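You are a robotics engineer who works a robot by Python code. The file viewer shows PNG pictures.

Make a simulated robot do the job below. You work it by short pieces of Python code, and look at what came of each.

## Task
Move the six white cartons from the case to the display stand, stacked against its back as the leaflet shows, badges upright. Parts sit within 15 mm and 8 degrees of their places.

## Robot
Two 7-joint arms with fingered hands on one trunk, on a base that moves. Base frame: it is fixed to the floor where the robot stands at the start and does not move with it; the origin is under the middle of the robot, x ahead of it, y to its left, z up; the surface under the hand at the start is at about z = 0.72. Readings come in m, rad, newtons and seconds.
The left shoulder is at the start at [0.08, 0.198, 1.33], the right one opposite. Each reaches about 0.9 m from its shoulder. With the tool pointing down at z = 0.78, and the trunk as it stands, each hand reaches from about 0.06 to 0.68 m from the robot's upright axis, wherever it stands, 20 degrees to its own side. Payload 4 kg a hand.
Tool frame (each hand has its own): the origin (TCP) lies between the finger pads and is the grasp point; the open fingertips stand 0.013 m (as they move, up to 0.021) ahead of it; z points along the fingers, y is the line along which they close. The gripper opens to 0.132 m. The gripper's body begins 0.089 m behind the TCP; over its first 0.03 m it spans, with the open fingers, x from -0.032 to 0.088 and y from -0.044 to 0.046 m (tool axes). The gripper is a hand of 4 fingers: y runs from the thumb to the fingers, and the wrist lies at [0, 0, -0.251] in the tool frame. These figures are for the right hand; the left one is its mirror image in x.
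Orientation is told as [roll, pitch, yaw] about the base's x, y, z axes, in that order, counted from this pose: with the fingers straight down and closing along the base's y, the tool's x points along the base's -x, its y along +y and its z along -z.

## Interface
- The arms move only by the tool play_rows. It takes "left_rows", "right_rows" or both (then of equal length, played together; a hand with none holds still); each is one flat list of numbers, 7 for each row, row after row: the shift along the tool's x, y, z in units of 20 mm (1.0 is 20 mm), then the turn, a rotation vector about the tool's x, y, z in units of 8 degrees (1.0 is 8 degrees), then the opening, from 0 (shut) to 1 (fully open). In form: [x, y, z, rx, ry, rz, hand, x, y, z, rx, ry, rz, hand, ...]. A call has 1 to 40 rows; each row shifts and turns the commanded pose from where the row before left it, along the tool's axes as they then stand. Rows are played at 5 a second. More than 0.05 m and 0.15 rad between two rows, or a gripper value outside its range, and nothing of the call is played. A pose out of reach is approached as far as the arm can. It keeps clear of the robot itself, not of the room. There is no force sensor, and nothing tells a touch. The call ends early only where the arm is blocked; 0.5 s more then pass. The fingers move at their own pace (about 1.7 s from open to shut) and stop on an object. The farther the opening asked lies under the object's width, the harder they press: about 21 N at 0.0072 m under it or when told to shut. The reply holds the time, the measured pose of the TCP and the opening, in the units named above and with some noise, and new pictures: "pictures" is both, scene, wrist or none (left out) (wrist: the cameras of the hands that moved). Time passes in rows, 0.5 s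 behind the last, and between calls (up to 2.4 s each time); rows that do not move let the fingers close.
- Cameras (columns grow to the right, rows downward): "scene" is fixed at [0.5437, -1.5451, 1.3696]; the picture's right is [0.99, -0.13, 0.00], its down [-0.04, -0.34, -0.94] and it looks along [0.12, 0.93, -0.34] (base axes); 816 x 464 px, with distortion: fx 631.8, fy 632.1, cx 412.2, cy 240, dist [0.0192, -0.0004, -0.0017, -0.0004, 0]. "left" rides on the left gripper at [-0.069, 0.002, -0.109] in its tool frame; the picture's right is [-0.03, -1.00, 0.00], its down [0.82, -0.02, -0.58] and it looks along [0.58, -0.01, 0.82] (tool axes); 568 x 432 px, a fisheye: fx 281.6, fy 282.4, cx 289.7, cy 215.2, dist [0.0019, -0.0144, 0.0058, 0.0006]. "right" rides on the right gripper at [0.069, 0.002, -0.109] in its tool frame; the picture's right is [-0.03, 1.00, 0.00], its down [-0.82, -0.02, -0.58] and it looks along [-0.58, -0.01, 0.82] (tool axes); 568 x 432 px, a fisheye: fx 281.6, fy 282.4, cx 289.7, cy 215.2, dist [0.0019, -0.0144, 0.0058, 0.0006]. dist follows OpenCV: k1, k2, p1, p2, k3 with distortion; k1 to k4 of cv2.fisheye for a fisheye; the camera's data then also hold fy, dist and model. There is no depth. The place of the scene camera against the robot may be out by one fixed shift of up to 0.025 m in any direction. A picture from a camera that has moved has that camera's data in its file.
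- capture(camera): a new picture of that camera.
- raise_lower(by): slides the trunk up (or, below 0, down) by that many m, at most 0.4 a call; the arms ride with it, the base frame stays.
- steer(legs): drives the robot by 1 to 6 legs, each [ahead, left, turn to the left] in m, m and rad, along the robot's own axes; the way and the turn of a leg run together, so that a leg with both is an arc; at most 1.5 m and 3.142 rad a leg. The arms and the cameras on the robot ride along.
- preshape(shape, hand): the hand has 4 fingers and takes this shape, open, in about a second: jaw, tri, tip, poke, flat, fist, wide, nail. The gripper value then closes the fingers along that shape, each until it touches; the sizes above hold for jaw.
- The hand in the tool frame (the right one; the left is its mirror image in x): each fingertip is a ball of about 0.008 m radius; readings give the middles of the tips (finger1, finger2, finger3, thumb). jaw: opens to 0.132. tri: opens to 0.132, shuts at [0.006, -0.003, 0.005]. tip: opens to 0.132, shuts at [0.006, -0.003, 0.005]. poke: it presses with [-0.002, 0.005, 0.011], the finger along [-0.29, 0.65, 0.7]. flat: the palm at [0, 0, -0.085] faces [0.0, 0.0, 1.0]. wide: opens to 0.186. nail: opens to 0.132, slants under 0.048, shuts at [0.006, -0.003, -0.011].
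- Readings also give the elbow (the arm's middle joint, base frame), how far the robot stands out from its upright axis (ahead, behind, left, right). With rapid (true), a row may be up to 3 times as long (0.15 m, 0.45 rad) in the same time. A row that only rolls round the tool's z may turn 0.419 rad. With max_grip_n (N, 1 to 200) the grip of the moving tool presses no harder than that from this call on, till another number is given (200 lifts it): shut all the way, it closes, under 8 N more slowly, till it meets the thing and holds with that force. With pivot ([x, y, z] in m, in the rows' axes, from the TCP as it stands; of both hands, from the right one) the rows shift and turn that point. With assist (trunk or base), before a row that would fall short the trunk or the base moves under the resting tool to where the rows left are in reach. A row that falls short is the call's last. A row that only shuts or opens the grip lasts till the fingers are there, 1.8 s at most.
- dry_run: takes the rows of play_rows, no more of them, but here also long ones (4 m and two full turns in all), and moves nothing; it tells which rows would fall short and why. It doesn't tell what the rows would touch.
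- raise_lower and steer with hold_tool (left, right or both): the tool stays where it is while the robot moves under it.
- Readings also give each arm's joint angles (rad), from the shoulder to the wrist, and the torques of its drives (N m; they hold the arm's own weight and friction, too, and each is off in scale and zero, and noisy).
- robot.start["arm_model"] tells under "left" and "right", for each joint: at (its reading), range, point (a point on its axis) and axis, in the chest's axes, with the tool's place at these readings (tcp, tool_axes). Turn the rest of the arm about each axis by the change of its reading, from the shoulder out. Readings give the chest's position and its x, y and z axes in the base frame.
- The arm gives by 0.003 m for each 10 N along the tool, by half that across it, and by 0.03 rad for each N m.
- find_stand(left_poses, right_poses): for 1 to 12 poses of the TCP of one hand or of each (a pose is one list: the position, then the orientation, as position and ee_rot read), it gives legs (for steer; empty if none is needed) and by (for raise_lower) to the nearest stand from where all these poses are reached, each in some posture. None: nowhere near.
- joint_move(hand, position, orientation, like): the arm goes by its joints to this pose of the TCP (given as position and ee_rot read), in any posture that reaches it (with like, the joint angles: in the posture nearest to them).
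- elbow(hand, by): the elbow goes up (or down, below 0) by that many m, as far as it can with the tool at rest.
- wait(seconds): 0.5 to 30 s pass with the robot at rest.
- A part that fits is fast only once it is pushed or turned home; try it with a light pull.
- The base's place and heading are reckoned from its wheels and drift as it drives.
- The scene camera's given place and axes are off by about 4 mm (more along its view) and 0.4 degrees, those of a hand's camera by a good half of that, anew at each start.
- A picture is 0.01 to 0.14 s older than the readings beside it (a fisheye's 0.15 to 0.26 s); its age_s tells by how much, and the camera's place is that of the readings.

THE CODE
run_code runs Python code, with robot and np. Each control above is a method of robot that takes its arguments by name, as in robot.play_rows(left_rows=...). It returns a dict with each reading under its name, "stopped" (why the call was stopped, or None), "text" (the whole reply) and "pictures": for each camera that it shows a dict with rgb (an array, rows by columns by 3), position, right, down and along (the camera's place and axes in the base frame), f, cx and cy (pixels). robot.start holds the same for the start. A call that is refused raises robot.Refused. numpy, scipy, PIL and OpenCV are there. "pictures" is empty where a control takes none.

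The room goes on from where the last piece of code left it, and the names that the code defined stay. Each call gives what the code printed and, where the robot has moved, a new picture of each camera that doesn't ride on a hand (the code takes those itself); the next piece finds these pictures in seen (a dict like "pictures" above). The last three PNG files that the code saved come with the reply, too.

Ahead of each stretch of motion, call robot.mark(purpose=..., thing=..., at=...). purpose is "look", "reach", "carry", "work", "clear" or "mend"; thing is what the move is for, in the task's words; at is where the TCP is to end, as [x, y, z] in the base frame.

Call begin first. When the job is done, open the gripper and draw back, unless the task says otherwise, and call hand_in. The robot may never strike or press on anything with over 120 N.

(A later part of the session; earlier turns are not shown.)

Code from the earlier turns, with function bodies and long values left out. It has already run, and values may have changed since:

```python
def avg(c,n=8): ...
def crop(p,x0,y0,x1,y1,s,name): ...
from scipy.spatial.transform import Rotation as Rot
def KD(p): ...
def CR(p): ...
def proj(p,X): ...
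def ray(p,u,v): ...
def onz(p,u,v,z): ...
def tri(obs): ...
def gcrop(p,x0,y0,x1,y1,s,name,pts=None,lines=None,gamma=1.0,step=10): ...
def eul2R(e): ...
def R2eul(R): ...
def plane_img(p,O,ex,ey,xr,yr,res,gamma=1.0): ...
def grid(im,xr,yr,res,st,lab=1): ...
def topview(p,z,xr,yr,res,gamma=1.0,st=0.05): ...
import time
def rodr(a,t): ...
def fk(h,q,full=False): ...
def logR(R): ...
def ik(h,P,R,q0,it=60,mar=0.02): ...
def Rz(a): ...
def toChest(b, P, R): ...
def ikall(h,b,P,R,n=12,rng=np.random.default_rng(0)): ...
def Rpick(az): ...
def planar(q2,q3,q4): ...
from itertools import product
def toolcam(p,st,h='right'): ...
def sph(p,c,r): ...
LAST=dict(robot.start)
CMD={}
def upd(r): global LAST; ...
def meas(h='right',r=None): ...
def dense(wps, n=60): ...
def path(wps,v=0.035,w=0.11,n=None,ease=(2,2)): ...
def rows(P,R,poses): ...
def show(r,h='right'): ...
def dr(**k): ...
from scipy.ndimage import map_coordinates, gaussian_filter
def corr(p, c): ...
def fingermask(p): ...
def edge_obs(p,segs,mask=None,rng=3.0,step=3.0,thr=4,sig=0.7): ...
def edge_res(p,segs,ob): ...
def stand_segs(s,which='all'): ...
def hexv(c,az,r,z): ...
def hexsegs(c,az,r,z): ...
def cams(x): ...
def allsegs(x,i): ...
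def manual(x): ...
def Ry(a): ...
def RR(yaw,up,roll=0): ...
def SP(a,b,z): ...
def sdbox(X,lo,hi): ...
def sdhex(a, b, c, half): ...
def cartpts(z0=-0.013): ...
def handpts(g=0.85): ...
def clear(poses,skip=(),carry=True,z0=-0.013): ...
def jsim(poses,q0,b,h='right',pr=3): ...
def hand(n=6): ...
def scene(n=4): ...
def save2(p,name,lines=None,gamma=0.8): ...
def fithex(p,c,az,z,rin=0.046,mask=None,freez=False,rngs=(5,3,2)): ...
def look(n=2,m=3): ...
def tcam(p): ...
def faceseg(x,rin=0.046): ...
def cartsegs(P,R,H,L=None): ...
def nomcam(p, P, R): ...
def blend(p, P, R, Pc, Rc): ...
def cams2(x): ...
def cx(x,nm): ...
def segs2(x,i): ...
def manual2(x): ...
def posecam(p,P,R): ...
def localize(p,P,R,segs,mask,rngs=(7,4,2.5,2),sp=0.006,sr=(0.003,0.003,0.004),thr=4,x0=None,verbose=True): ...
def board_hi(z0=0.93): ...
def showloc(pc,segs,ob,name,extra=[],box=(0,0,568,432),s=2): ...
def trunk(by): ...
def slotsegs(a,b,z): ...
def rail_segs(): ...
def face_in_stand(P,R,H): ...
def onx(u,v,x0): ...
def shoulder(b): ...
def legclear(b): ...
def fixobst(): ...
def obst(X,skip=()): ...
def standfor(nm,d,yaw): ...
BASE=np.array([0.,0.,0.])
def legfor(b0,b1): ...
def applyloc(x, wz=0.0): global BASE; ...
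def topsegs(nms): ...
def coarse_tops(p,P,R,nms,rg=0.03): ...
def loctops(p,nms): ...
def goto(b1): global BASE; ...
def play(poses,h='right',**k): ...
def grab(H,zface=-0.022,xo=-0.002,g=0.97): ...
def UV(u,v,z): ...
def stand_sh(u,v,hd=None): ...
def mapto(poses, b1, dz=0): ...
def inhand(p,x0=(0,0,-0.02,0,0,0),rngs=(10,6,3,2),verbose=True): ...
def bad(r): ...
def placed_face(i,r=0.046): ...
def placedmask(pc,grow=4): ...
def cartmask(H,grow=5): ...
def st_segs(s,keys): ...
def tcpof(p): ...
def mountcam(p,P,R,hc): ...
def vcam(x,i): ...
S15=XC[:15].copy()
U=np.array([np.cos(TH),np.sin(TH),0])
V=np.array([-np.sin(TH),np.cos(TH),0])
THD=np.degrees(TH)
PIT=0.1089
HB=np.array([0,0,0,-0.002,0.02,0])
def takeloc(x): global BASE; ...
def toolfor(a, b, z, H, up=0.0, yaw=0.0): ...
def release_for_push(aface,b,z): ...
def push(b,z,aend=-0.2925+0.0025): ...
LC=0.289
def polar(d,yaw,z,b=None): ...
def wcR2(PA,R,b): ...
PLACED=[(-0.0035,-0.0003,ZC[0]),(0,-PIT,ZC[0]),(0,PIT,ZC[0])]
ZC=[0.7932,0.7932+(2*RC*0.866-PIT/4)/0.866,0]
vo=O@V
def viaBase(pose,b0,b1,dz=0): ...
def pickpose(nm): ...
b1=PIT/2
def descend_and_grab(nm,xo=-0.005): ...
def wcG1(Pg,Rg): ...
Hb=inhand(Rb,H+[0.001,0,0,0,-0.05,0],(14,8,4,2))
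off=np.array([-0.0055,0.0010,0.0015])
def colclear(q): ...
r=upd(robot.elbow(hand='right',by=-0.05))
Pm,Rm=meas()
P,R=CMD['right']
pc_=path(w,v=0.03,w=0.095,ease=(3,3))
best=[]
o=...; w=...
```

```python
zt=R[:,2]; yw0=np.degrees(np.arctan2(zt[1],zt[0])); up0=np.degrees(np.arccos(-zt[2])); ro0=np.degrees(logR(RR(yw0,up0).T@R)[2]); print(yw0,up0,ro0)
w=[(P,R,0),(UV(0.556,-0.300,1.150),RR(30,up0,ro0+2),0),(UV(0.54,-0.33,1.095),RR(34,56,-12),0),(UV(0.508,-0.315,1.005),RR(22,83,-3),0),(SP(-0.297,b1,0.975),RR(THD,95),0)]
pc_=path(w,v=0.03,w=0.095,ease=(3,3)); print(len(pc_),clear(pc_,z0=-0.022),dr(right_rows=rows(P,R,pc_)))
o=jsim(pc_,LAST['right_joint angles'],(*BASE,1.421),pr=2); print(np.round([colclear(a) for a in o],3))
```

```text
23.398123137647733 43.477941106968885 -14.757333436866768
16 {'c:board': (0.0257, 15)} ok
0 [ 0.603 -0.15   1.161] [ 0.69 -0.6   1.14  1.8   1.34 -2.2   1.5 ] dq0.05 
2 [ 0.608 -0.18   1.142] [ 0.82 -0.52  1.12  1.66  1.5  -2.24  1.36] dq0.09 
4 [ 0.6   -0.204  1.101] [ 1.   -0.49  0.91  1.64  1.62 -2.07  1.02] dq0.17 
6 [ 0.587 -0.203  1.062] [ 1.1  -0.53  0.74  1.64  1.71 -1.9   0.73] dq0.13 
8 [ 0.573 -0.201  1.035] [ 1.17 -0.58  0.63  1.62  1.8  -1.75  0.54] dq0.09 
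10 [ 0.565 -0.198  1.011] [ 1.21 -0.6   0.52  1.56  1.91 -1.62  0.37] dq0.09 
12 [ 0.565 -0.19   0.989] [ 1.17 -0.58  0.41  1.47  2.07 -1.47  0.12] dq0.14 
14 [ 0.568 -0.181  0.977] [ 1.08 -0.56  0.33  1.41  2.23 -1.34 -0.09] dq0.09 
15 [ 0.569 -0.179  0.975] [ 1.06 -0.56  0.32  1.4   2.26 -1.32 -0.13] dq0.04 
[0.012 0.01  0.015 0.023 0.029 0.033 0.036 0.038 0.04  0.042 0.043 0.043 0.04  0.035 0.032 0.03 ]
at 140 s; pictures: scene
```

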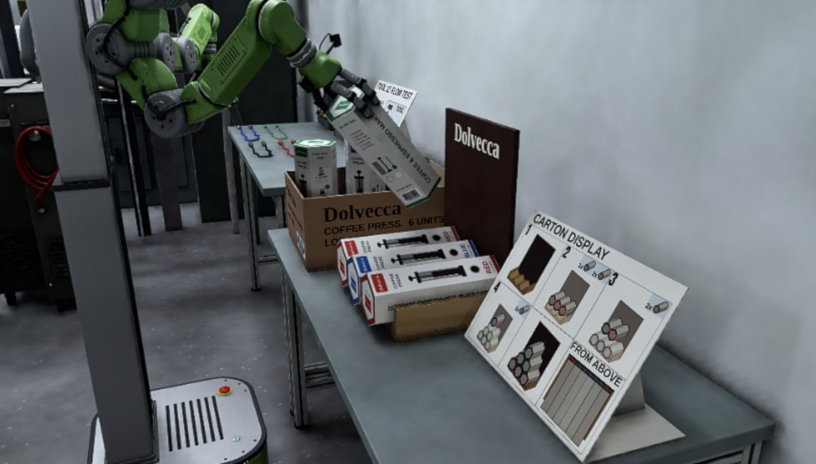

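```python
robot.mark(purpose='carry',thing='green carton to the left notch of the second row',at=list(SP(-0.268,b1,ZC[1])))
r=play(pc_); assert not bad(r); print('col',colclear(r['right_joint angles']))
R23=look(1); H=inhand(R23,Hb+[0.001,0,0,0,-0.05,0],(14,8,4,2))
def loc_stack(p,Hm,rngs=(9,6,3,2),sp=0.008,sr=(0.003,0.005,0.008),keys=('b1L','b2L','b1R','b2R','top'),name='a.png'):
    sg=st_segs(S15,list(keys))+sum([placed_face(i) for i in range(len(PLACED))],[])
    x,pc,ob=localize(p,*CMD['right'],sg,cartmask(Hm,4),sp=sp,sr=sr,rngs=rngs); showloc(pc,sg,ob,name)
    P,R=CMD['right']; return x,(P+x[:3],Rot.from_rotvec(x[3:]).as_matrix()@R)
xa,pose=loc_stack(R23,H); face_in_stand(*pose,H+HB)
```

```text
stopped None t 144.1 pos [0.5756, -0.1799, 0.9731] rot [3.13, 1.482, 0.205] w 0.0987
  q [1.077, -0.588, 0.356, 1.386, 2.267, -1.339, -0.136] tq [-0.68, 2.19, 8.07, 8.92, 2.5, -0.23, 0.04]
  base [0.0883, 0.0597, 0.245] chest [0.0907, 0.0619, 1.4189] trunk [-0.828, 0.012]
  moved-asked [ 0.0012  0.0006 -0.0004] [-0.04 -0.1  -0.18] tips [[0.0181, 0.0568, 0.0051], [-0.018, 0.057, 0.0048], [-0.0175, -0.0582, 0.0047], [0.019, -0.0582, 0.0053]]
col 0.029434579761340257
in hand: pos [-0.0042 -0.0006 -0.0219] rot deg [ 0.02 -6.55 -0.24] 150 0.1
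loc: d(u,v,z) mm [ 0.5  0.2 -7.7] rot deg [-0.    0.36  0.87] sd mm [0.3 0.5 1.1] n 133 res 0.12
face [-0.3181  0.055   0.9614] far end [-0.0291  0.0588  0.9576] roll deg 0.17
at 145 s; pictures: scene, a.png
```

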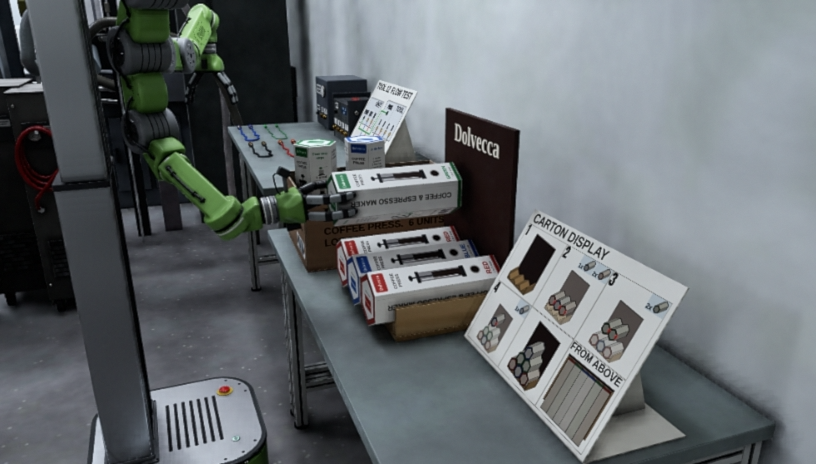

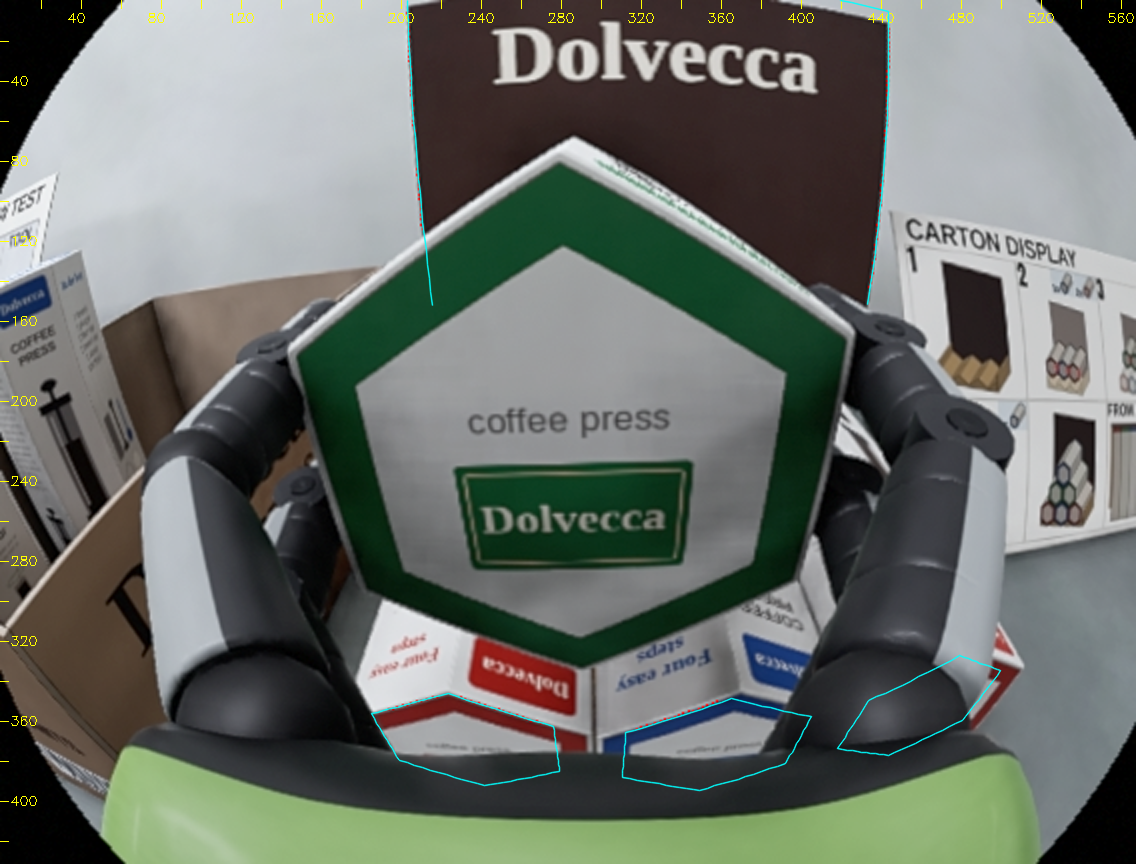

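```python
def edge_obs(p,segs,mask=None,rng=3.0,step=3.0,thr=4,sig=0.7):
    img=gaussian_filter(p['rgb'].astype(float),(sig,sig,0)); H_,W=img.shape[:2]; out=[]
    for k,sgm in enumerate(segs):
        A,B=sgm[:2]
        a,b=proj(p,[A,B]); n=max(2,int(np.linalg.norm(a-b)/step))
        for t in np.linspace(0.12,0.88,min(n,25)):
            X=A+(B-A)*t; u,u2=proj(p,[X,X+(B-A)*0.01]); d=u2-u; d/=np.linalg.norm(d); nn=np.array([-d[1],d[0]])
            if not(5<u[0]<W-5 and 5<u[1]<H_-5): continue
            if mask is not None and mask[int(u[1]),int(u[0])]: continue
            s=np.arange(-rng-0.5,rng+0.51,0.25); pr=0
            for o in (-1,0,1):
                q=u+o*d+s[:,None]*nn; pr=pr+np.stack([map_coordinates(img[...,c],[q[:,1],q[:,0]],order=1) for c in range(3)],1)/3
            df=pr[4:]-pr[:-4]; g=np.linalg.norm(df,axis=1)/np.sqrt(3); ss=s[2:-2]
            if len(sgm)>2:
                sn=np.sign((proj(p,X+(sgm[2]-X)*0.1)[0]-u)@nn); g=g*(df.sum(1)*sn>0)
            i=g.argmax()
            if g[i]<thr or i in(0,len(g)-1): continue
            lo,hi=max(0,i-3),min(len(g),i+4); w=np.maximum(g[lo:hi]-0.7*g[i],0); e=(w*ss[lo:hi]).sum()/w.sum()
            out.append((k,t,*(u+e*nn),*nn))
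    return np.array(out).reshape(-1,6)
def placed_face(i,r=0.046):
    a,b,z=PLACED[i]; c=SP(a-LC,b,z); v=hexv((0,0),0,r,0)@RR(THD,90).T+c; return [(v[k],v[(k+1)%6],c) for k in range(6)]
def showloc(pc,segs,ob,name,extra=[],box=(0,0,568,432),s=2):
    q=dict(pc); q['rgb']=pc['rgb'].copy()
    for o in ob: q['rgb'][int(round(o[3])),int(round(o[2]))]=(255,0,0)
    gcrop(q,*box,s,name,lines=[x[:2] for x in list(segs)+extra],gamma=0.8,step=20)
xa,pose=loc_stack(R23,H); face_in_stand(*pose,H+HB)
```

```text
loc: d(u,v,z) mm [2.2 2.8 1.2] rot deg [-0.04 -0.13  0.41] sd mm [0.3 0.6 1.2] n 128 res 0.09
face [-0.3162  0.0577  0.9701] far end [-0.0272  0.0593  0.9687] roll deg 0.31
at 145 s; pictures: a.png
```

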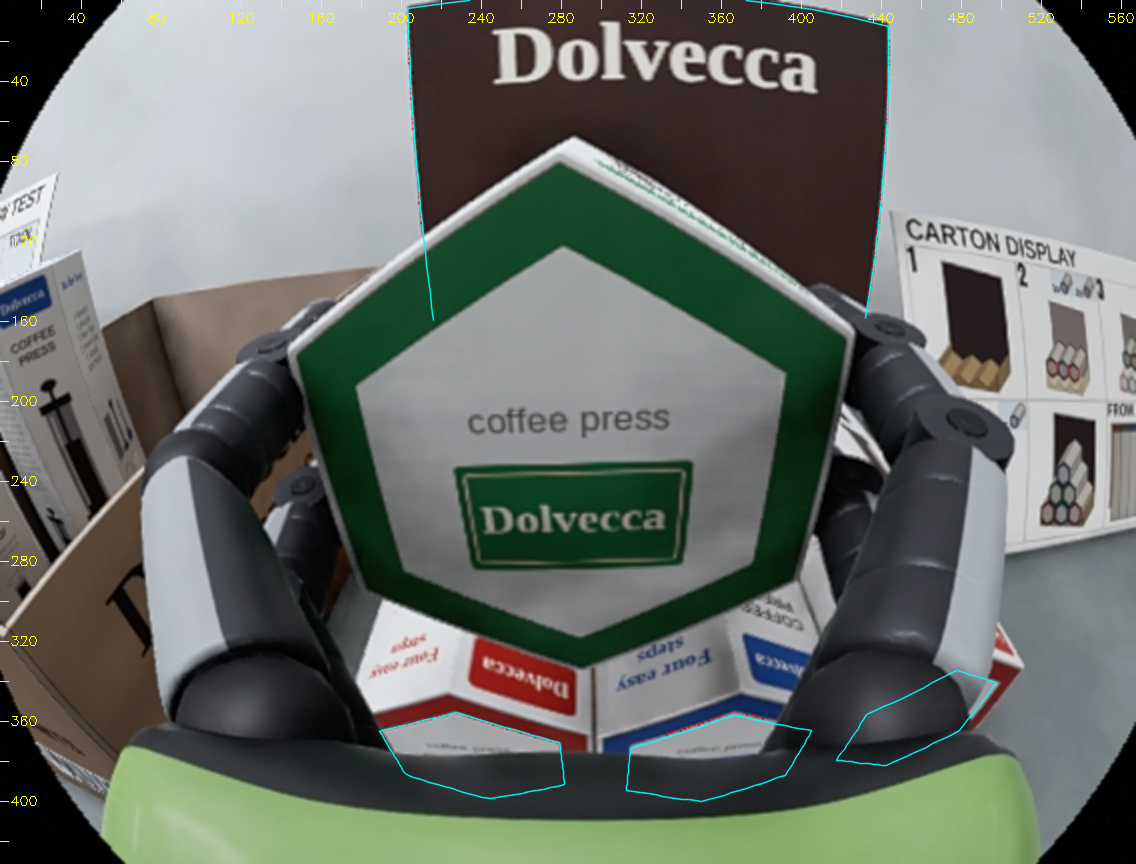

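```python
takeloc(xa); P,R=CMD['right']; bb=0.0545
w=[(P,R,0),(*toolfor(-0.301,bb,ZC[1]+0.04,H),0),(*toolfor(-0.295,bb,ZC[1]+0.008,H,-0.4),0),(*toolfor(-0.2885,bb,ZC[1]+0.001,H,-1.0),0)]
p7=path(w,v=0.013,w=0.03,ease=(1,4)); d=dr(right_rows=rows(P,R,p7)); print(len(p7),d)
o=jsim(p7,LAST['right_joint angles'],(*BASE,1.421),pr=0); print(np.round([colclear(a) for a in o],3)); assert d=='ok'
r=play(p7); R24=look(1); H2=inhand(R24,H,(8,4,2))
xb,pose=loc_stack(R24,H2,sp=0.004,sr=(0.005,0.02,0.005),keys=('b1L','b2L','b1R','b2R')); face_in_stand(*pose,H2+HB)
gcrop(scene(),260,160,530,350,4,'b.png',lines=slotsegs(0,PIT/2,ZC[1]),gamma=0.8)
```

```text
10 ok
[0.029 0.03  0.032 0.034 0.037 0.04  0.043 0.045 0.046 0.047]
stopped None t 147.1 pos [0.6027, -0.1775, 0.8905] rot [-3.107, 1.484, 0.244] w 0.0987
  q [0.956, -0.284, 0.169, 1.014, 2.461, -1.34, -0.435] tq [-1.28, 2.55, 5.69, 5.72, 0.72, -0.43, 0.03]
  base [0.0883, 0.0597, 0.245] chest [0.0887, 0.0636, 1.4177] trunk [-0.828, 0.012]
  moved-asked [-0.0013 -0.0009  0.0023] [ 0.06 -0.57  0.03] tips [[0.0181, 0.0568, 0.0051], [-0.018, 0.057, 0.0048], [-0.0175, -0.0582, 0.0047], [0.019, -0.0582, 0.0053]]
in hand: pos [-0.0041 -0.0007 -0.0219] rot deg [-0.05 -6.26 -0.2 ] 150 0.11
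loc: d(u,v,z) mm [-0.1 -0.3  0.2] rot deg [ 0.21 -1.15 -0.04] sd mm [0.1 0.2 0.3] n 157 res 0.15
face [-0.2884  0.0542  0.8848] far end [0.0006 0.0537 0.8871] roll deg 0.01
at 148 s; pictures: scene, a.png, b.png
```

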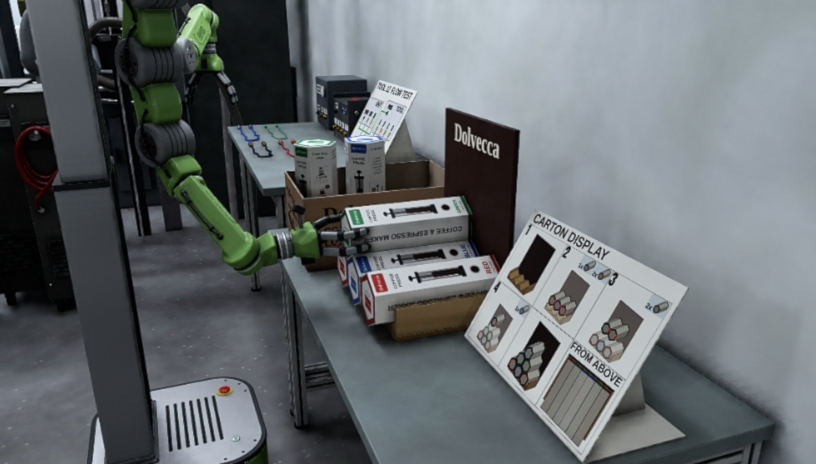

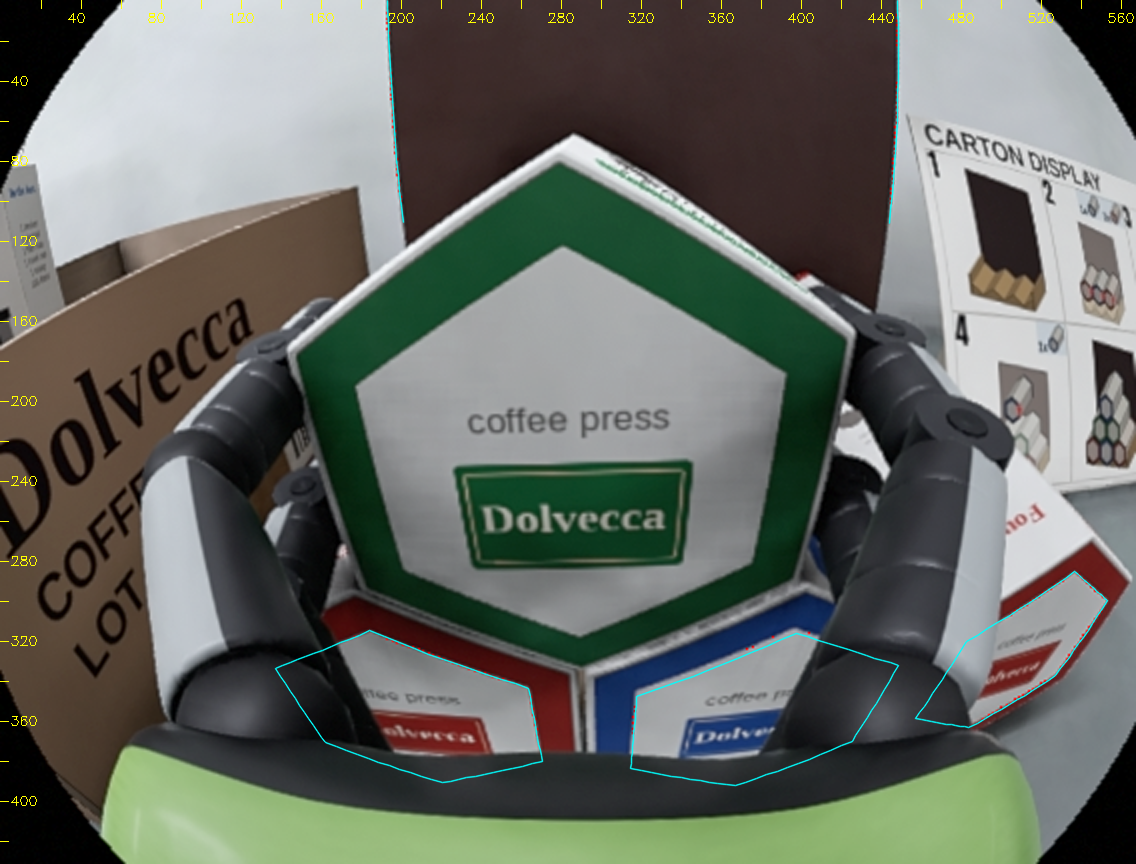

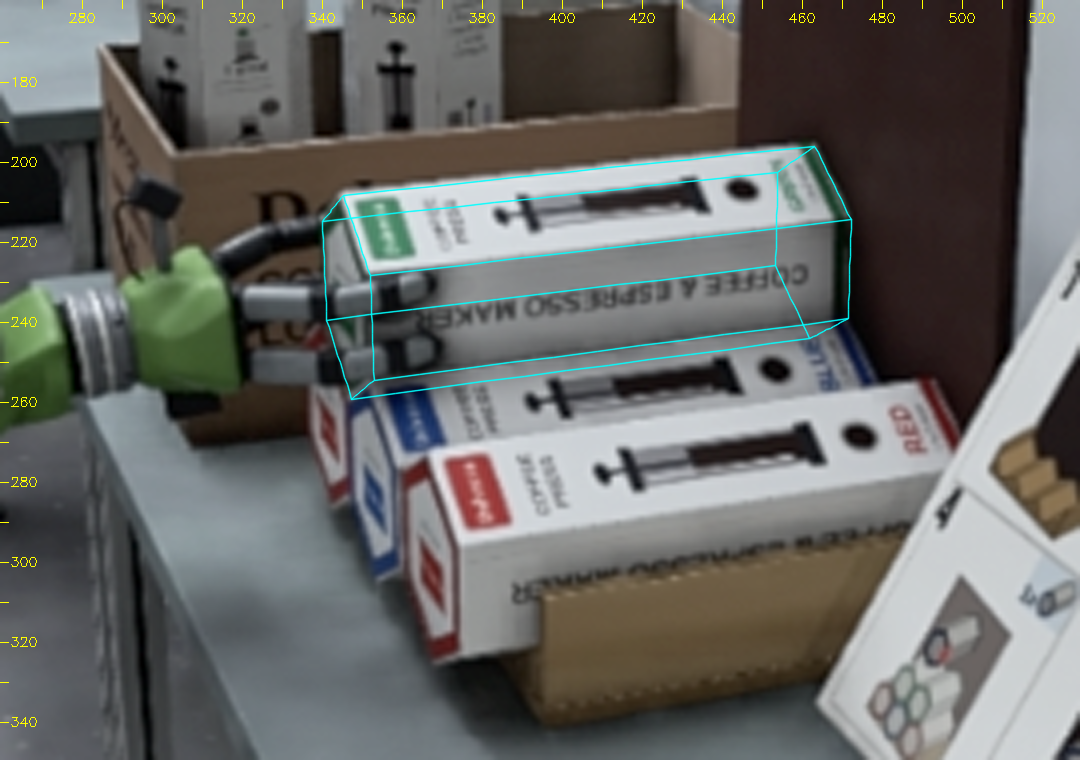

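```python
takeloc(xb*[1,1,1,0,0,1]); PLACED.append((0,PIT/2,ZC[1]))
P,R=CMD['right']; Pg,Rg=pickpose('G2'); print(Pg,Pg@U,Pg@V)
rel=[(P,R,0.0),(P,R,0.92)]
def check(poses,q0=None,skip=(),carry=False,pr=0,z0=-0.022):
    o=jsim(poses,LAST['right_joint angles'] if q0 is None else q0,(*BASE,1.421),pr=pr); cc=np.array([colclear(a) for a in o])
    err=max(np.linalg.norm(fk('right',q)[0]-toChest((*BASE,1.421),p[0],p[1])[0]) for q,p in zip(o,poses))
    print(len(poses),'col %.3f at %d'%(cc.min(),cc.argmin()),'ikerr %.4f'%err,'dq %.2f'%np.abs(np.diff(o,axis=0)).max(),clear(poses,skip,carry,z0)); return o
vG=vo+PIT/2
w=[(P,R,0.92),(SP(-0.318,PIT/2,P[2]),RR(THD,93),0.92),(UV(0.478,vG-0.005,0.93),RR(24,66,-15),0.93),(UV(0.52,vG+0.005,1.005),RR(38,24,-45),0.95),(UV(0.58,-0.17,1.06),Rpick(np.radians(135)),0.97),(UV(0.565,0.0,1.075),Rpick(np.radians(195)),0.97),(Pg+[0,0,0.075],Rg,0.97)]
p8=path(w,v=0.042,w=0.145,ease=(3,2)); o=check(p8,pr=3); print(dr(right_rows=rows(P,R,(rel+p8)[:40])))
def wcG2(Pg,Rg): return [(Pg,Rg,0),(Pg+[0,0,0.07],Rg,0),(UV(0.565,0.075,1.14),Rpick(np.radians(240)),0),(UV(0.62,-0.005,1.21),RR(35,3,-175),0),(UV(0.665,-0.14,1.222),RR(30,9,-130),0),(UV(0.635,-0.30,1.17),RR(30,24,-85),0),(UV(0.55,-0.395,1.075),RR(26,55,-42),0),(UV(0.50,-0.41,1.005),RR(17,83,-8),0),(SP(-0.315,-PIT/2,0.98),RR(THD,95),0)]
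pc_=path(wcG2(Pg,Rg),v=0.037,w=0.125,ease=(3,3)); o2=check(pc_,jsim([(Pg,Rg,0)],o[-1],(*BASE,1.421),pr=0)[-1],('G2',),True,pr=3)
```

```text
[0.506  0.2547 0.9915] 0.5493515711485418 0.13833723110175145
0 [ 0.59  -0.176  0.891] [ 0.98 -0.29  0.17  1.02  2.43 -1.35 -0.41] dq0.03 
3 [ 0.538 -0.189  0.901] [ 1.28 -0.5   0.31  1.27  2.06 -1.54 -0.11] dq0.20 
6 [ 0.533 -0.193  0.931] [ 1.24 -0.63  0.51  1.55  1.65 -1.64  0.16] dq0.11 
9 [ 0.544 -0.189  0.962] [ 1.04 -0.63  0.67  1.68  1.38 -1.81  0.36] dq0.09 
12 [ 0.564 -0.179  0.993] [ 0.77 -0.54  0.84  1.66  1.21 -2.12  0.57] dq0.12 
15 [ 0.583 -0.151  1.024] [ 0.51 -0.42  1.02  1.47  1.22 -2.5   0.73] dq0.12 
18 [ 0.598 -0.092  1.047] [ 0.25 -0.33  1.19  1.22  1.28 -2.78  0.78] dq0.09 
21 [ 0.602 -0.021  1.063] [ 0.04 -0.26  1.29  1.04  1.3  -2.86  0.62] dq0.08 
24 [0.582 0.047 1.071] [-0.13 -0.27  1.34  0.99  1.3  -2.86  0.36] dq0.08 
27 [0.556 0.111 1.075] [-0.3  -0.24  1.34  0.96  1.3  -2.86  0.11] dq0.09 
30 [0.535 0.172 1.074] [-0.45 -0.13  1.25  0.94  1.3  -2.86 -0.17] dq0.10 
33 [0.517 0.224 1.071] [-0.56  0.01  1.09  0.95  1.3  -2.86 -0.49] dq0.11 
36 [0.506 0.255 1.066] [-0.62  0.12  0.96  0.99  1.3  -2.86 -0.71] dq0.03 
37 col 0.012 at 12 ikerr 0.0001 dq 0.20 {'h:p0': (0.0182, 0), 'h:p2': (0.0189, 0), 'h:p3': (0.023, 0), 'h:B2': (0.039, 36)}
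ok
0 [0.506 0.255 0.999] [-0.62  0.22  0.51  1.25  1.11 -2.65 -0.9 ] dq0.04 
3 [0.508 0.249 1.081] [-0.61  0.07  1.09  0.89  1.29 -2.85 -0.71] dq0.32 
6 [0.545 0.184 1.156] [-0.45 -0.04  1.64  0.46  1.3  -2.86 -0.53] dq0.13 
7 [0.562 0.169 1.176] [-0.4   0.02  1.66  0.39  1.3  -2.86 -0.46] dq0.07 ERR 0.005
8 [0.58  0.155 1.193] [-0.36  0.09  1.66  0.34  1.3  -2.86 -0.38] dq0.07 ERR 0.009
9 [0.597 0.141 1.206] [-0.31  0.14  1.66  0.31  1.3  -2.86 -0.31] dq0.08 ERR 0.009
10 [0.611 0.124 1.211] [-0.26  0.15  1.66  0.31  1.3  -2.86 -0.23] dq0.08 ERR 0.008
11 [0.625 0.108 1.214] [-0.22  0.15  1.66  0.32  1.31 -2.86 -0.16] dq0.08 ERR 0.005
12 [0.638 0.093 1.217] [-0.17  0.16  1.66  0.33  1.31 -2.86 -0.08] dq0.08 ERR 0.002
15 [0.67  0.044 1.221] [-0.05  0.17  1.64  0.34  1.24 -2.77  0.08] dq0.05 
18 [ 0.681 -0.019  1.219] [ 0.1   0.07  1.65  0.48  1.26 -2.75  0.3 ] dq0.08 
21 [ 0.684 -0.093  1.197] [ 0.31 -0.12  1.64  0.7   1.22 -2.58  0.35] dq0.07 
24 [ 0.685 -0.162  1.166] [ 0.53 -0.25  1.55  0.88  1.19 -2.35  0.34] dq0.08 
27 [ 0.667 -0.213  1.132] [ 0.75 -0.42  1.48  1.02  1.25 -2.11  0.33] dq0.08 
30 [ 0.637 -0.252  1.095] [ 0.97 -0.58  1.38  1.12  1.36 -1.89  0.26] dq0.07 
33 [ 0.611 -0.274  1.059] [ 1.16 -0.66  1.26  1.12  1.57 -1.72  0.15] dq0.08 
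36 [ 0.588 -0.287  1.03 ] [ 1.3  -0.66  1.15  1.01  1.8  -1.68  0.14] dq0.08 
39 [ 0.576 -0.291  0.997] [ 1.35 -0.6   1.    0.86  2.06 -1.62  0.09] dq0.10 
42 [ 0.575 -0.29   0.98 ] [ 1.34 -0.5   0.86  0.74  2.27 -1.65 -0.01] dq0.03 
43 col 0.018 at 29 ikerr 0.0095 dq 0.32 {'c:case': (0.0173, 2), 'c:B2': (0.0256, 4), 'c:table': (0.0102, 0), 'h:B2': (0.0181, 1), 'c:p3': (-0.0524, 28), 'c:board': (0.0131, 29), 'c:p0': (0.0226, 29), 'h:p3': (0.0288, 42)}
at 148 s; pictures: scene
```

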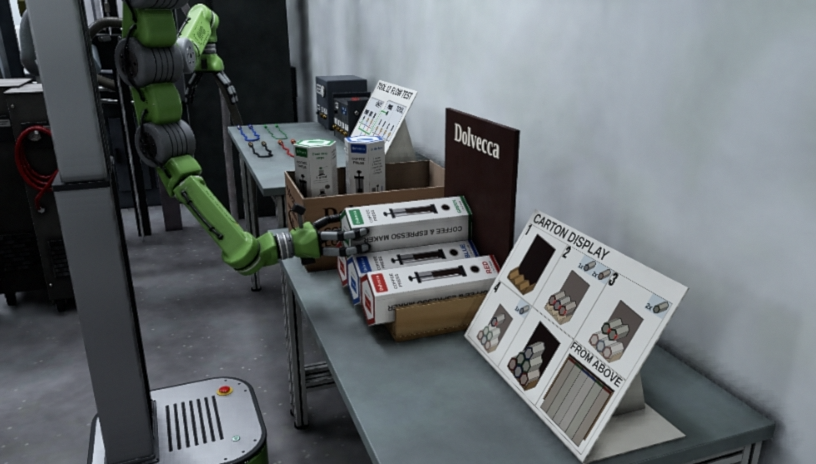

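```python
def check(poses,q0=None,skip=(),carry=False,pr=0,z0=-0.022,b=None):
    b=BASE if b is None else b
    o=jsim(poses,LAST['right_joint angles'] if q0 is None else q0,(*b,1.421),pr=pr); cc=np.array([colclear(a) for a in o])
    err=max(np.linalg.norm(fk('right',q)[0]-toChest((*b,1.421),p[0],p[1])[0]) for q,p in zip(o,poses))
    print(len(poses),'col %.3f at %d'%(cc.min(),cc.argmin()),'ikerr %.4f'%err,'dq %.2f'%np.abs(np.diff(o,axis=0)).max(),clear(poses,skip,carry,z0)); return o
b2=stand_sh(0.068,-0.20,np.radians(30)); print(b2,BASE,np.linalg.norm(Pg[:2]-shoulder(b2)))
w=[(P,R,0.92),(SP(-0.318,PIT/2,P[2]),RR(THD,93),0.92),(UV(0.478,vG-0.005,0.925),RR(22,70,-12),0.93)]
p8=path(w,v=0.035,w=0.12,ease=(3,2)); o=check(p8)
s0_=viaBase(p8[-1],BASE,b2); print(s0_[0]@U,s0_[0]@V,clear([viaBase(p8[-1],BASE,BASE+(b2-BASE)*t) for t in np.linspace(0,1,8)],carry=False))
def wreach(s0_): return [s0_,(UV(0.46,-0.19,1.0),RR(50,30,-45),0.95),(UV(0.52,-0.05,1.06),RR(65,5,-110),0.97),(Pg+[0,0,0.075],Rg,0.97)]
p9=path(wreach(s0_),v=0.042,w=0.145,ease=(2,2)); o=check(p9,o[-1],b=b2,pr=4)
def wcG2(Pg,Rg,b): return [(Pg,Rg,0),(Pg+[0,0,0.15],Rg,0),(Pg+[0,0,0.305],Rg,0),(polar(0.585,28,1.31,b),RR(45,2,-175),0),(polar(0.565,5,1.29,b),RR(34,14,-125),0),(UV(0.555,-0.36,1.19),RR(26,46,-68),0),(UV(0.50,-0.412,1.07),RR(17,80,-18),0),(SP(-0.315,-PIT/2,1.005),RR(THD,95),0)]
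pc_=path(wcG2(Pg,Rg,b2),v=0.04,w=0.125,ease=(3,3)); o2=check(pc_,jsim([(Pg,Rg,0)],o[-1],(*b2,1.421),pr=0)[-1],('G2',),True,pr=3,b=b2)
_=jsim([(SP(-0.308,-PIT/2,0.889),RR(THD,94),0),(SP(-0.36,-PIT/2,0.884),RR(THD,90),0),(SP(-0.30,-PIT/2,0.884),RR(THD,90),0)],o2[-1],(*b2,1.421),pr=1)
```

```text
[-0.0569 -0.0483  0.5236] [0.0803 0.0638 0.2555] 0.5883633375702209
9 col 0.046 at 0 ikerr 0.0001 dq 0.16 {'h:p0': (0.0182, 0), 'h:p2': (0.0184, 0), 'h:p3': (0.023, 0)}
0.3982744873917156 -0.2689706890168351 {'h:p3': (0.0379, 0)}
0 [ 0.449 -0.173  0.928] [ 1.24 -0.62  0.48  1.53  1.69 -1.59  0.13] dq0.04 
4 [ 0.472 -0.131  0.968] [ 0.86 -0.65  0.68  1.72  1.23 -1.66  0.42] dq0.11 
8 [ 0.495 -0.068  1.01 ] [ 0.44 -0.46  0.9   1.58  1.05 -2.11  0.69] dq0.13 
12 [ 0.51  -0.013  1.039] [ 0.22 -0.22  1.    1.32  1.14 -2.47  0.59] dq0.07 
16 [0.518 0.043 1.057] [ 0.06  0.01  0.96  1.12  1.2  -2.67  0.31] dq0.08 
20 [0.518 0.118 1.063] [-0.1   0.28  0.73  1.05  1.19 -2.71 -0.09] dq0.11 
24 [0.513 0.197 1.066] [-0.23  0.6   0.4   1.01  1.09 -2.63 -0.62] dq0.15 
28 [0.506 0.255 1.066] [-0.31  0.86  0.15  0.9   0.95 -2.45 -1.1 ] dq0.05 
29 col 0.002 at 5 ikerr 0.0002 dq 0.16 {'h:p3': (0.0395, 4), 'h:G2': (0.0379, 25), 'h:B2': (0.039, 28)}
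0 [0.506 0.255 1.   ] [-0.31  0.89 -0.03  0.88  0.76 -2.17 -1.29] dq0.04 
3 [0.506 0.255 1.091] [-0.31  0.88  0.15  0.93  1.04 -2.57 -1.01] dq0.17 
6 [0.506 0.255 1.21 ] [-0.31  0.91  0.63  0.51  1.28 -2.85 -0.77] dq0.22 
9 [0.528 0.231 1.303] [-0.25  1.14  0.76  0.16  1.3  -2.86 -0.72] dq0.05 
12 [0.602 0.138 1.309] [-0.05  1.14  0.8   0.13  1.26 -2.82 -0.61] dq0.07 
15 [0.642 0.043 1.309] [ 0.14  1.02  0.99  0.08  1.24 -2.77 -0.45] dq0.08 
18 [ 0.661 -0.04   1.303] [ 0.3   0.87  1.17  0.09  1.21 -2.7  -0.3 ] dq0.05 
21 [ 0.672 -0.111  1.294] [ 0.45  0.72  1.31  0.13  1.17 -2.59 -0.15] dq0.05 
24 [ 0.669 -0.159  1.278] [ 0.57  0.51  1.47  0.2   1.15 -2.45  0.02] dq0.09 
27 [ 0.653 -0.188  1.251] [ 0.68  0.15  1.66  0.36  1.12 -2.25  0.15] dq0.13 
30 [ 0.634 -0.212  1.217] [ 0.79 -0.23  1.66  0.75  1.13 -2.06  0.29] dq0.13 
33 [ 0.615 -0.239  1.178] [ 0.92 -0.55  1.6   1.03  1.14 -1.73  0.27] dq0.11 
36 [ 0.597 -0.267  1.141] [ 1.07 -0.71  1.48  1.13  1.28 -1.47  0.22] dq0.08 
39 [ 0.583 -0.287  1.103] [ 1.18 -0.77  1.34  1.11  1.5  -1.27  0.15] dq0.08 
42 [ 0.577 -0.293  1.054] [ 1.2  -0.72  1.14  1.03  1.82 -1.1  -0.  ] dq0.13 
45 [ 0.575 -0.29   1.009] [ 1.17 -0.54  0.88  0.89  2.23 -1.12 -0.21] dq0.10 
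46 [ 0.575 -0.29   1.005] [ 1.16 -0.52  0.85  0.87  2.27 -1.13 -0.23] dq0.04 
47 col 0.017 at 34 ikerr 0.0002 dq 0.22 {'c:case': (0.0173, 5), 'c:B2': (0.0285, 9), 'c:table': (0.011, 0), 'h:B2': (0.0181, 1), 'c:p3': (0.0233, 32), 'c:board': (0.0268, 35)}
0 [ 0.582 -0.288  0.889] [ 1.15 -0.05  0.39  0.47  2.54 -1.32 -0.55] dq0.48 
1 [ 0.531 -0.299  0.884] [ 1.31 -0.27  0.56  0.57  2.34 -1.35 -0.41] dq0.22 
2 [ 0.59  -0.286  0.884] [ 1.13 -0.1   0.47  0.49  2.45 -1.21 -0.53] dq0.18
at 148 s; pictures: none, as the robot has not moved
```

```python
def wp(x,g): return (UV(*x[:3]),RR(*x[3:6]),g)
def tune(pre,mid,post,q0,b,skip=(),carry=False,g=0,iters=250,colmin=0.028,clmin=0.028,v=0.04,w=0.125,seed=0,first=0,lock=None):
    rng=np.random.default_rng(seed); mid=np.array(mid,float); sc=np.array([0.012,0.018,0.012,4,4,6])*np.ones_like(mid)
    if lock is not None: sc=sc*lock
    pts=np.vstack([cartpts(-0.022),handpts(0.82)]) if carry else handpts(0.97)
    def cost(m):
        pp=path(pre+[wp(x,g) for x in m]+post,v=v,w=w,ease=(3,3)); q=np.array(q0); cc=[]; es=0; dq=0; lim=0
        for P_,R_,_ in pp:
            q2,e=ik('right',*toChest((*b,1.421),P_,R_),q,it=12,mar=0.0); dq=max(dq,abs(q2-q).max()); q=q2; es+=max(0,e-3e-4); cc.append(colclear(q))
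        X=np.vstack([P_+pts@R_.T for P_,R_,_ in pp[first:]]); cl=min(d.min() for d in obst(X,skip).values())
        Pp=np.array([p[0] for p in pp]); L=np.linalg.norm(np.diff(Pp,axis=0),axis=1).sum(); A=sum(np.linalg.norm(logR(pp[i][1].T@pp[i+1][1])) for i in range(len(pp)-1)); acc=np.linalg.norm(np.diff(Pp,2,axis=0),axis=1)
        return L+0.15*A+200*(acc**2).sum()+60*max(0,colmin-min(cc))+60*max(0,clmin-cl)+100*es+3*max(0,dq-0.25),(min(cc),cl,es,len(pp))
    c,info=cost(mid)
    for i in range(iters):
        m=mid+sc*rng.normal(size=mid.shape)*(rng.random(mid.shape)<0.3)*(1.3-i/iters); c2,i2=cost(m)
        if c2<c: c,info,mid=c2,i2,m
    print(round(c,3),np.round(info,4)); print(mid.round(3)); return mid
t0=time.time()
oq=jsim(p8,LAST['right_joint angles'],(*BASE,1.421),pr=0)[-1]
mR=tune([s0_],[[0.47,-0.29,0.97,45,30,-40],[0.53,-0.10,1.06,65,5,-105]],[(Pg+[0,0,0.075],Rg,0.97)],oq,b2,g=0.97,iters=200,v=0.042,w=0.145); print(time.time()-t0)
```

```text
1.071 [ 0.0289  0.0282  0.     29.    ]
[[   0.422   -0.278    0.938   50.49    58.017  -33.922]
 [   0.502   -0.085    1.019   61.215   25.396 -111.259]]
17.540759325027466
at 148 s; pictures: none, as the robot has not moved
```

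```python
robot.mark(purpose='clear',thing='green carton in the left notch',at=list(p8[-1][0]))
d=dr(right_rows=rows(P,R,rel+p8)); assert d=='ok',d
r=play(rel+p8); assert not bad(r)
R25=avg('right',3)
robot.mark(purpose='reach',thing='green carton (far row, front of the case)',at=list(Pg))
goto(b2)
P,R=CMD['right']
p9=path([(P,R,0.93)]+[wp(x,0.97) for x in mR]+[(Pg+[0,0,0.075],Rg,0.97)],v=0.042,w=0.145,ease=(3,3)); o=check(p9)
d=dr(right_rows=rows(P,R,p9)); print(d,np.linalg.norm(Pg[:2]-shoulder(BASE)))
assert d=='ok' and min(colclear(q) for q in o)>0.02
r=play(p9); assert not bad(r)
R26=look(1); xl=loctops(R26,['B2','G2']); takeloc(xl*[1,1,1,0,0,1]); print(BASE,np.linalg.norm(Pg[:2]-shoulder(BASE)))
```

```text
stopped None t 151.2 pos [0.5373, -0.1965, 0.9241] rot [0.535, 1.165, -2.192] w 0.1217
  q [1.293, -0.627, 0.457, 1.52, 1.742, -1.618, 0.11] tq [-0.38, 0.71, 6.08, 6.58, 1.22, 0.44, 0.09]
  base [0.0883, 0.0597, 0.245] chest [0.0891, 0.0632, 1.4177] trunk [-0.828, 0.012]
  moved-asked [ 0.0002 -0.001  -0.0003] [-0.25 -0.26  0.35] tips [[0.0172, 0.0692, 0.0058], [-0.0175, 0.0683, 0.0053], [-0.0171, -0.0688, 0.0049], [0.0191, -0.0688, 0.0052]]
leg [-0.17   -0.0517  0.2681]
stopped None t 153.3 pos [0.4502, -0.1824, 0.9244] rot [0.526, 1.168, -1.931] w 0.1217
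  q [1.295, -0.628, 0.459, 1.522, 1.742, -1.621, 0.117] tq [-0.99, 0.04, 6.45, 6.99, 1.05, 0.53, 0.08]
  base [-0.0496, -0.0517, 0.522] chest [-0.0505, -0.0543, 1.4189] trunk [-0.828, 0.012]
asked [-0.0569 -0.0483  0.5236] reckoned [-0.0588 -0.0522  0.5247] cmd [ 0.4456 -0.179   0.925 ]
29 col 0.030 at 9 ikerr 0.0002 dq 0.12 {'h:p3': (0.0281, 6), 'h:G2': (0.0338, 20), 'h:B2': (0.0388, 27)}
ok 0.5922316584491834
stopped None t 160.0 pos [0.5115, 0.2532, 1.0645] rot [-0.002, 0.002, 1.309] w 0.1276
  q [-0.316, 0.778, 0.339, 0.766, 0.911, -2.405, -1.127] tq [-0.62, 18.95, 13.16, 7.23, 0.04, 0.12, 0.04]
  base [-0.0494, -0.0515, 0.522] chest [-0.0483, -0.0509, 1.4182] trunk [-0.828, 0.012]
  moved-asked [-0.0013  0.0022 -0.0014] [-0.14 -0.08  0.  ] tips [[0.0177, 0.0725, 0.0047], [-0.0179, 0.0724, 0.0046], [-0.0177, -0.0724, 0.0063], [0.0195, -0.0714, 0.0046]]
loc: d(u,v,z) mm [-2.   2.4 -0.8] rot deg [-0.07 -0.04  0.3 ] sd mm [0.1 0.1 0.1] n 142 res 0.06
[-0.0596 -0.0533  0.53  ] 0.5924454856333974
at 161 s; pictures: scene, a.png
```

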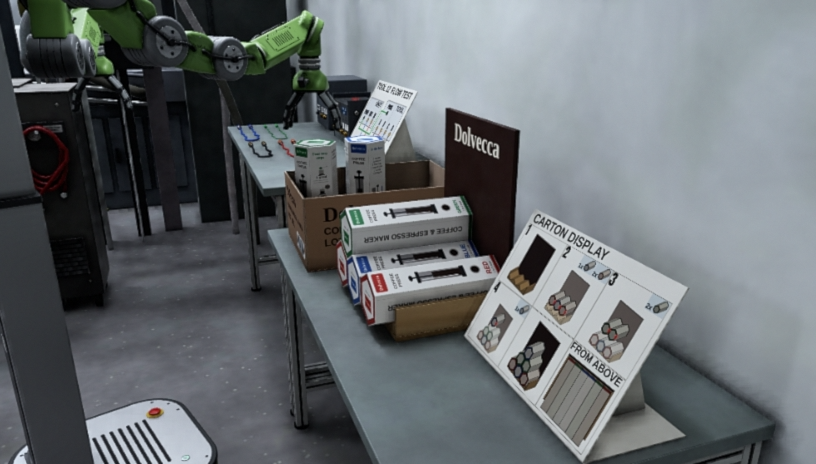

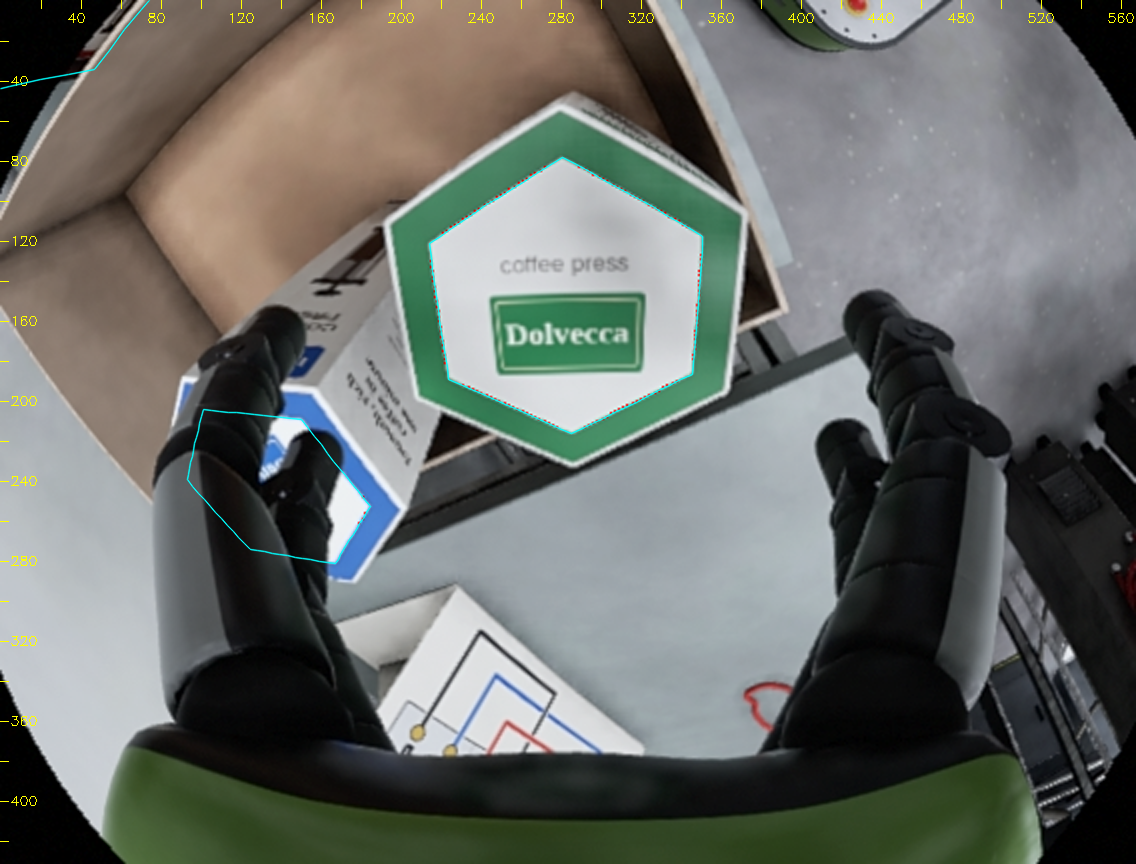

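```python
H=descend_and_grab('G2',xo=-0.002)
P,R=CMD['right']
lift=[(P,R,0),(P+[0,0,0.15],R,0),(P+[0,0,0.30],R,0)]
pa=polar(0.585,28,1.31); pb=polar(0.565,5,1.29)
mid=[[pa@U,pa@V,1.31,45,2,-175],[pb@U,pb@V,1.29,34,14,-125],[0.555,-0.36,1.19,30,46,-68],[0.50,-0.412,1.07,19,80,-18]]
post=[(SP(-0.318,-PIT/2,1.008),RR(THD,95),0)]
mC=tune(lift,mid,post,LAST['right_joint angles'],BASE,('G2',),True,iters=260,first=8,clmin=0.026)
pc_=path(lift+[wp(x,0) for x in mC]+post,v=0.04,w=0.125,ease=(3,3)); o=check(pc_,None,('G2',),True,pr=4)
print(dr(right_rows=rows(P,R,pc_[1::2]+[pc_[-1]])))
```

```text
6 {'h:B2': (0.0097, 5)} ok
stopped None t 162.0 pos [0.513, 0.2493, 1.0012] rot [-0.001, 0.003, 1.309] w 0.1276
  q [-0.309, 0.784, 0.201, 0.764, 0.759, -2.176, -1.286] tq [-0.42, 18.81, 12.7, 7.35, -0.05, 0.18, -0.02]
  base [-0.0494, -0.0515, 0.522] chest [-0.0482, -0.0508, 1.4182] trunk [-0.828, 0.012]
  moved-asked [-0.0004  0.0001 -0.0011] [-0.18 -0.01  0.3 ] tips [[0.0177, 0.0725, 0.0047], [-0.0179, 0.0724, 0.0046], [-0.0177, -0.0724, 0.0063], [0.0195, -0.0714, 0.0046]]
in hand: pos [-0.0021  0.0002 -0.0098] rot deg [-0.29 -0.29  0.23] 150 0.04
stopped None t 165.0 pos [0.5137, 0.2481, 0.9909] rot [-0.001, 0.003, 1.3] w 0.103
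  q [-0.309, 0.787, 0.176, 0.756, 0.733, -2.131, -1.306] tq [-0.28, 19.79, 12.64, 6.87, -0.04, 0.15, -0.01]
  base [-0.0495, -0.0515, 0.522] chest [-0.0485, -0.0508, 1.4182] trunk [-0.828, 0.012]
  moved-asked [ 0.0009 -0.0013  0.0018] [-0.18 -0.01 -0.29] tips [[0.0174, 0.057, 0.0064], [-0.0182, 0.057, 0.0063], [-0.0182, -0.0576, 0.0059], [0.0186, -0.0583, 0.0058]]
in hand: pos [-0.0034 -0.001  -0.0202] rot deg [-0.31 -1.35 -0.16] 150 0.1
2.035 [ 0.0367  0.0269  0.     48.    ]
[[   0.628   -0.039    1.326   23.936   -2.46  -170.991]
 [   0.623   -0.249    1.28    30.92    26.15  -132.998]
 [   0.542   -0.4      1.179   31.58    52.36   -74.748]
 [   0.503   -0.414    1.062   14.411   84.851  -32.866]]
0 [0.505 0.253 1.   ] [-0.3   0.83  0.16  0.72  0.73 -2.11 -1.32] dq0.04 
4 [0.505 0.253 1.128] [-0.3   0.83  0.46  0.68  1.05 -2.58 -1.  ] dq0.13 
8 [0.505 0.253 1.285] [-0.3   1.11  0.71  0.24  1.3  -2.86 -0.75] dq0.12 
12 [0.558 0.197 1.318] [-0.17  1.29  0.65  0.07  1.23 -2.79 -0.49] dq0.07 
16 [0.611 0.12  1.326] [-0.01  1.36  0.6   0.03  1.22 -2.78 -0.17] dq0.09 
20 [ 0.65  -0.01   1.308] [ 0.24  0.75  1.22  0.25  1.23 -2.73 -0.05] dq0.20 
24 [ 0.661 -0.135  1.269] [ 0.57  0.25  1.38  0.7   1.24 -2.44 -0.11] dq0.08 
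28 [ 0.642 -0.221  1.227] [ 0.84 -0.04  1.42  0.87  1.32 -2.21 -0.02] dq0.07 
32 [ 0.616 -0.272  1.178] [ 1.05 -0.33  1.37  1.07  1.37 -1.88  0.01] dq0.10 
36 [ 0.598 -0.288  1.123] [ 1.16 -0.56  1.2   1.2   1.47 -1.47 -0.08] dq0.10 
40 [ 0.583 -0.295  1.069] [ 1.18 -0.64  0.99  1.2   1.73 -1.09 -0.26] dq0.09 
44 [ 0.574 -0.293  1.022] [ 1.16 -0.55  0.8   1.06  2.13 -1.05 -0.28] dq0.08 
47 [ 0.572 -0.29   1.008] [ 1.16 -0.5   0.75  0.99  2.24 -1.1  -0.19] dq0.02 
48 col 0.037 at 41 ikerr 0.0001 dq 0.23 {'c:case': (0.0163, 5), 'c:B2': (0.0335, 0), 'c:table': (0.0106, 0), 'h:B2': (0.019, 1), 'c:board': (0.0269, 37), 'c:p3': (0.031, 31)}
[('right hand would fall short', 'row 9, 10 (row 9: joint 4, 6 at its end (1 is at the shoulder); short by 0.037 m and 0.157 rad; another posture of the arm reaches the last pose; with assist the robot looks for a place from which the rows are in reach)')]
at 165 s; pictures: scene, a.png
```

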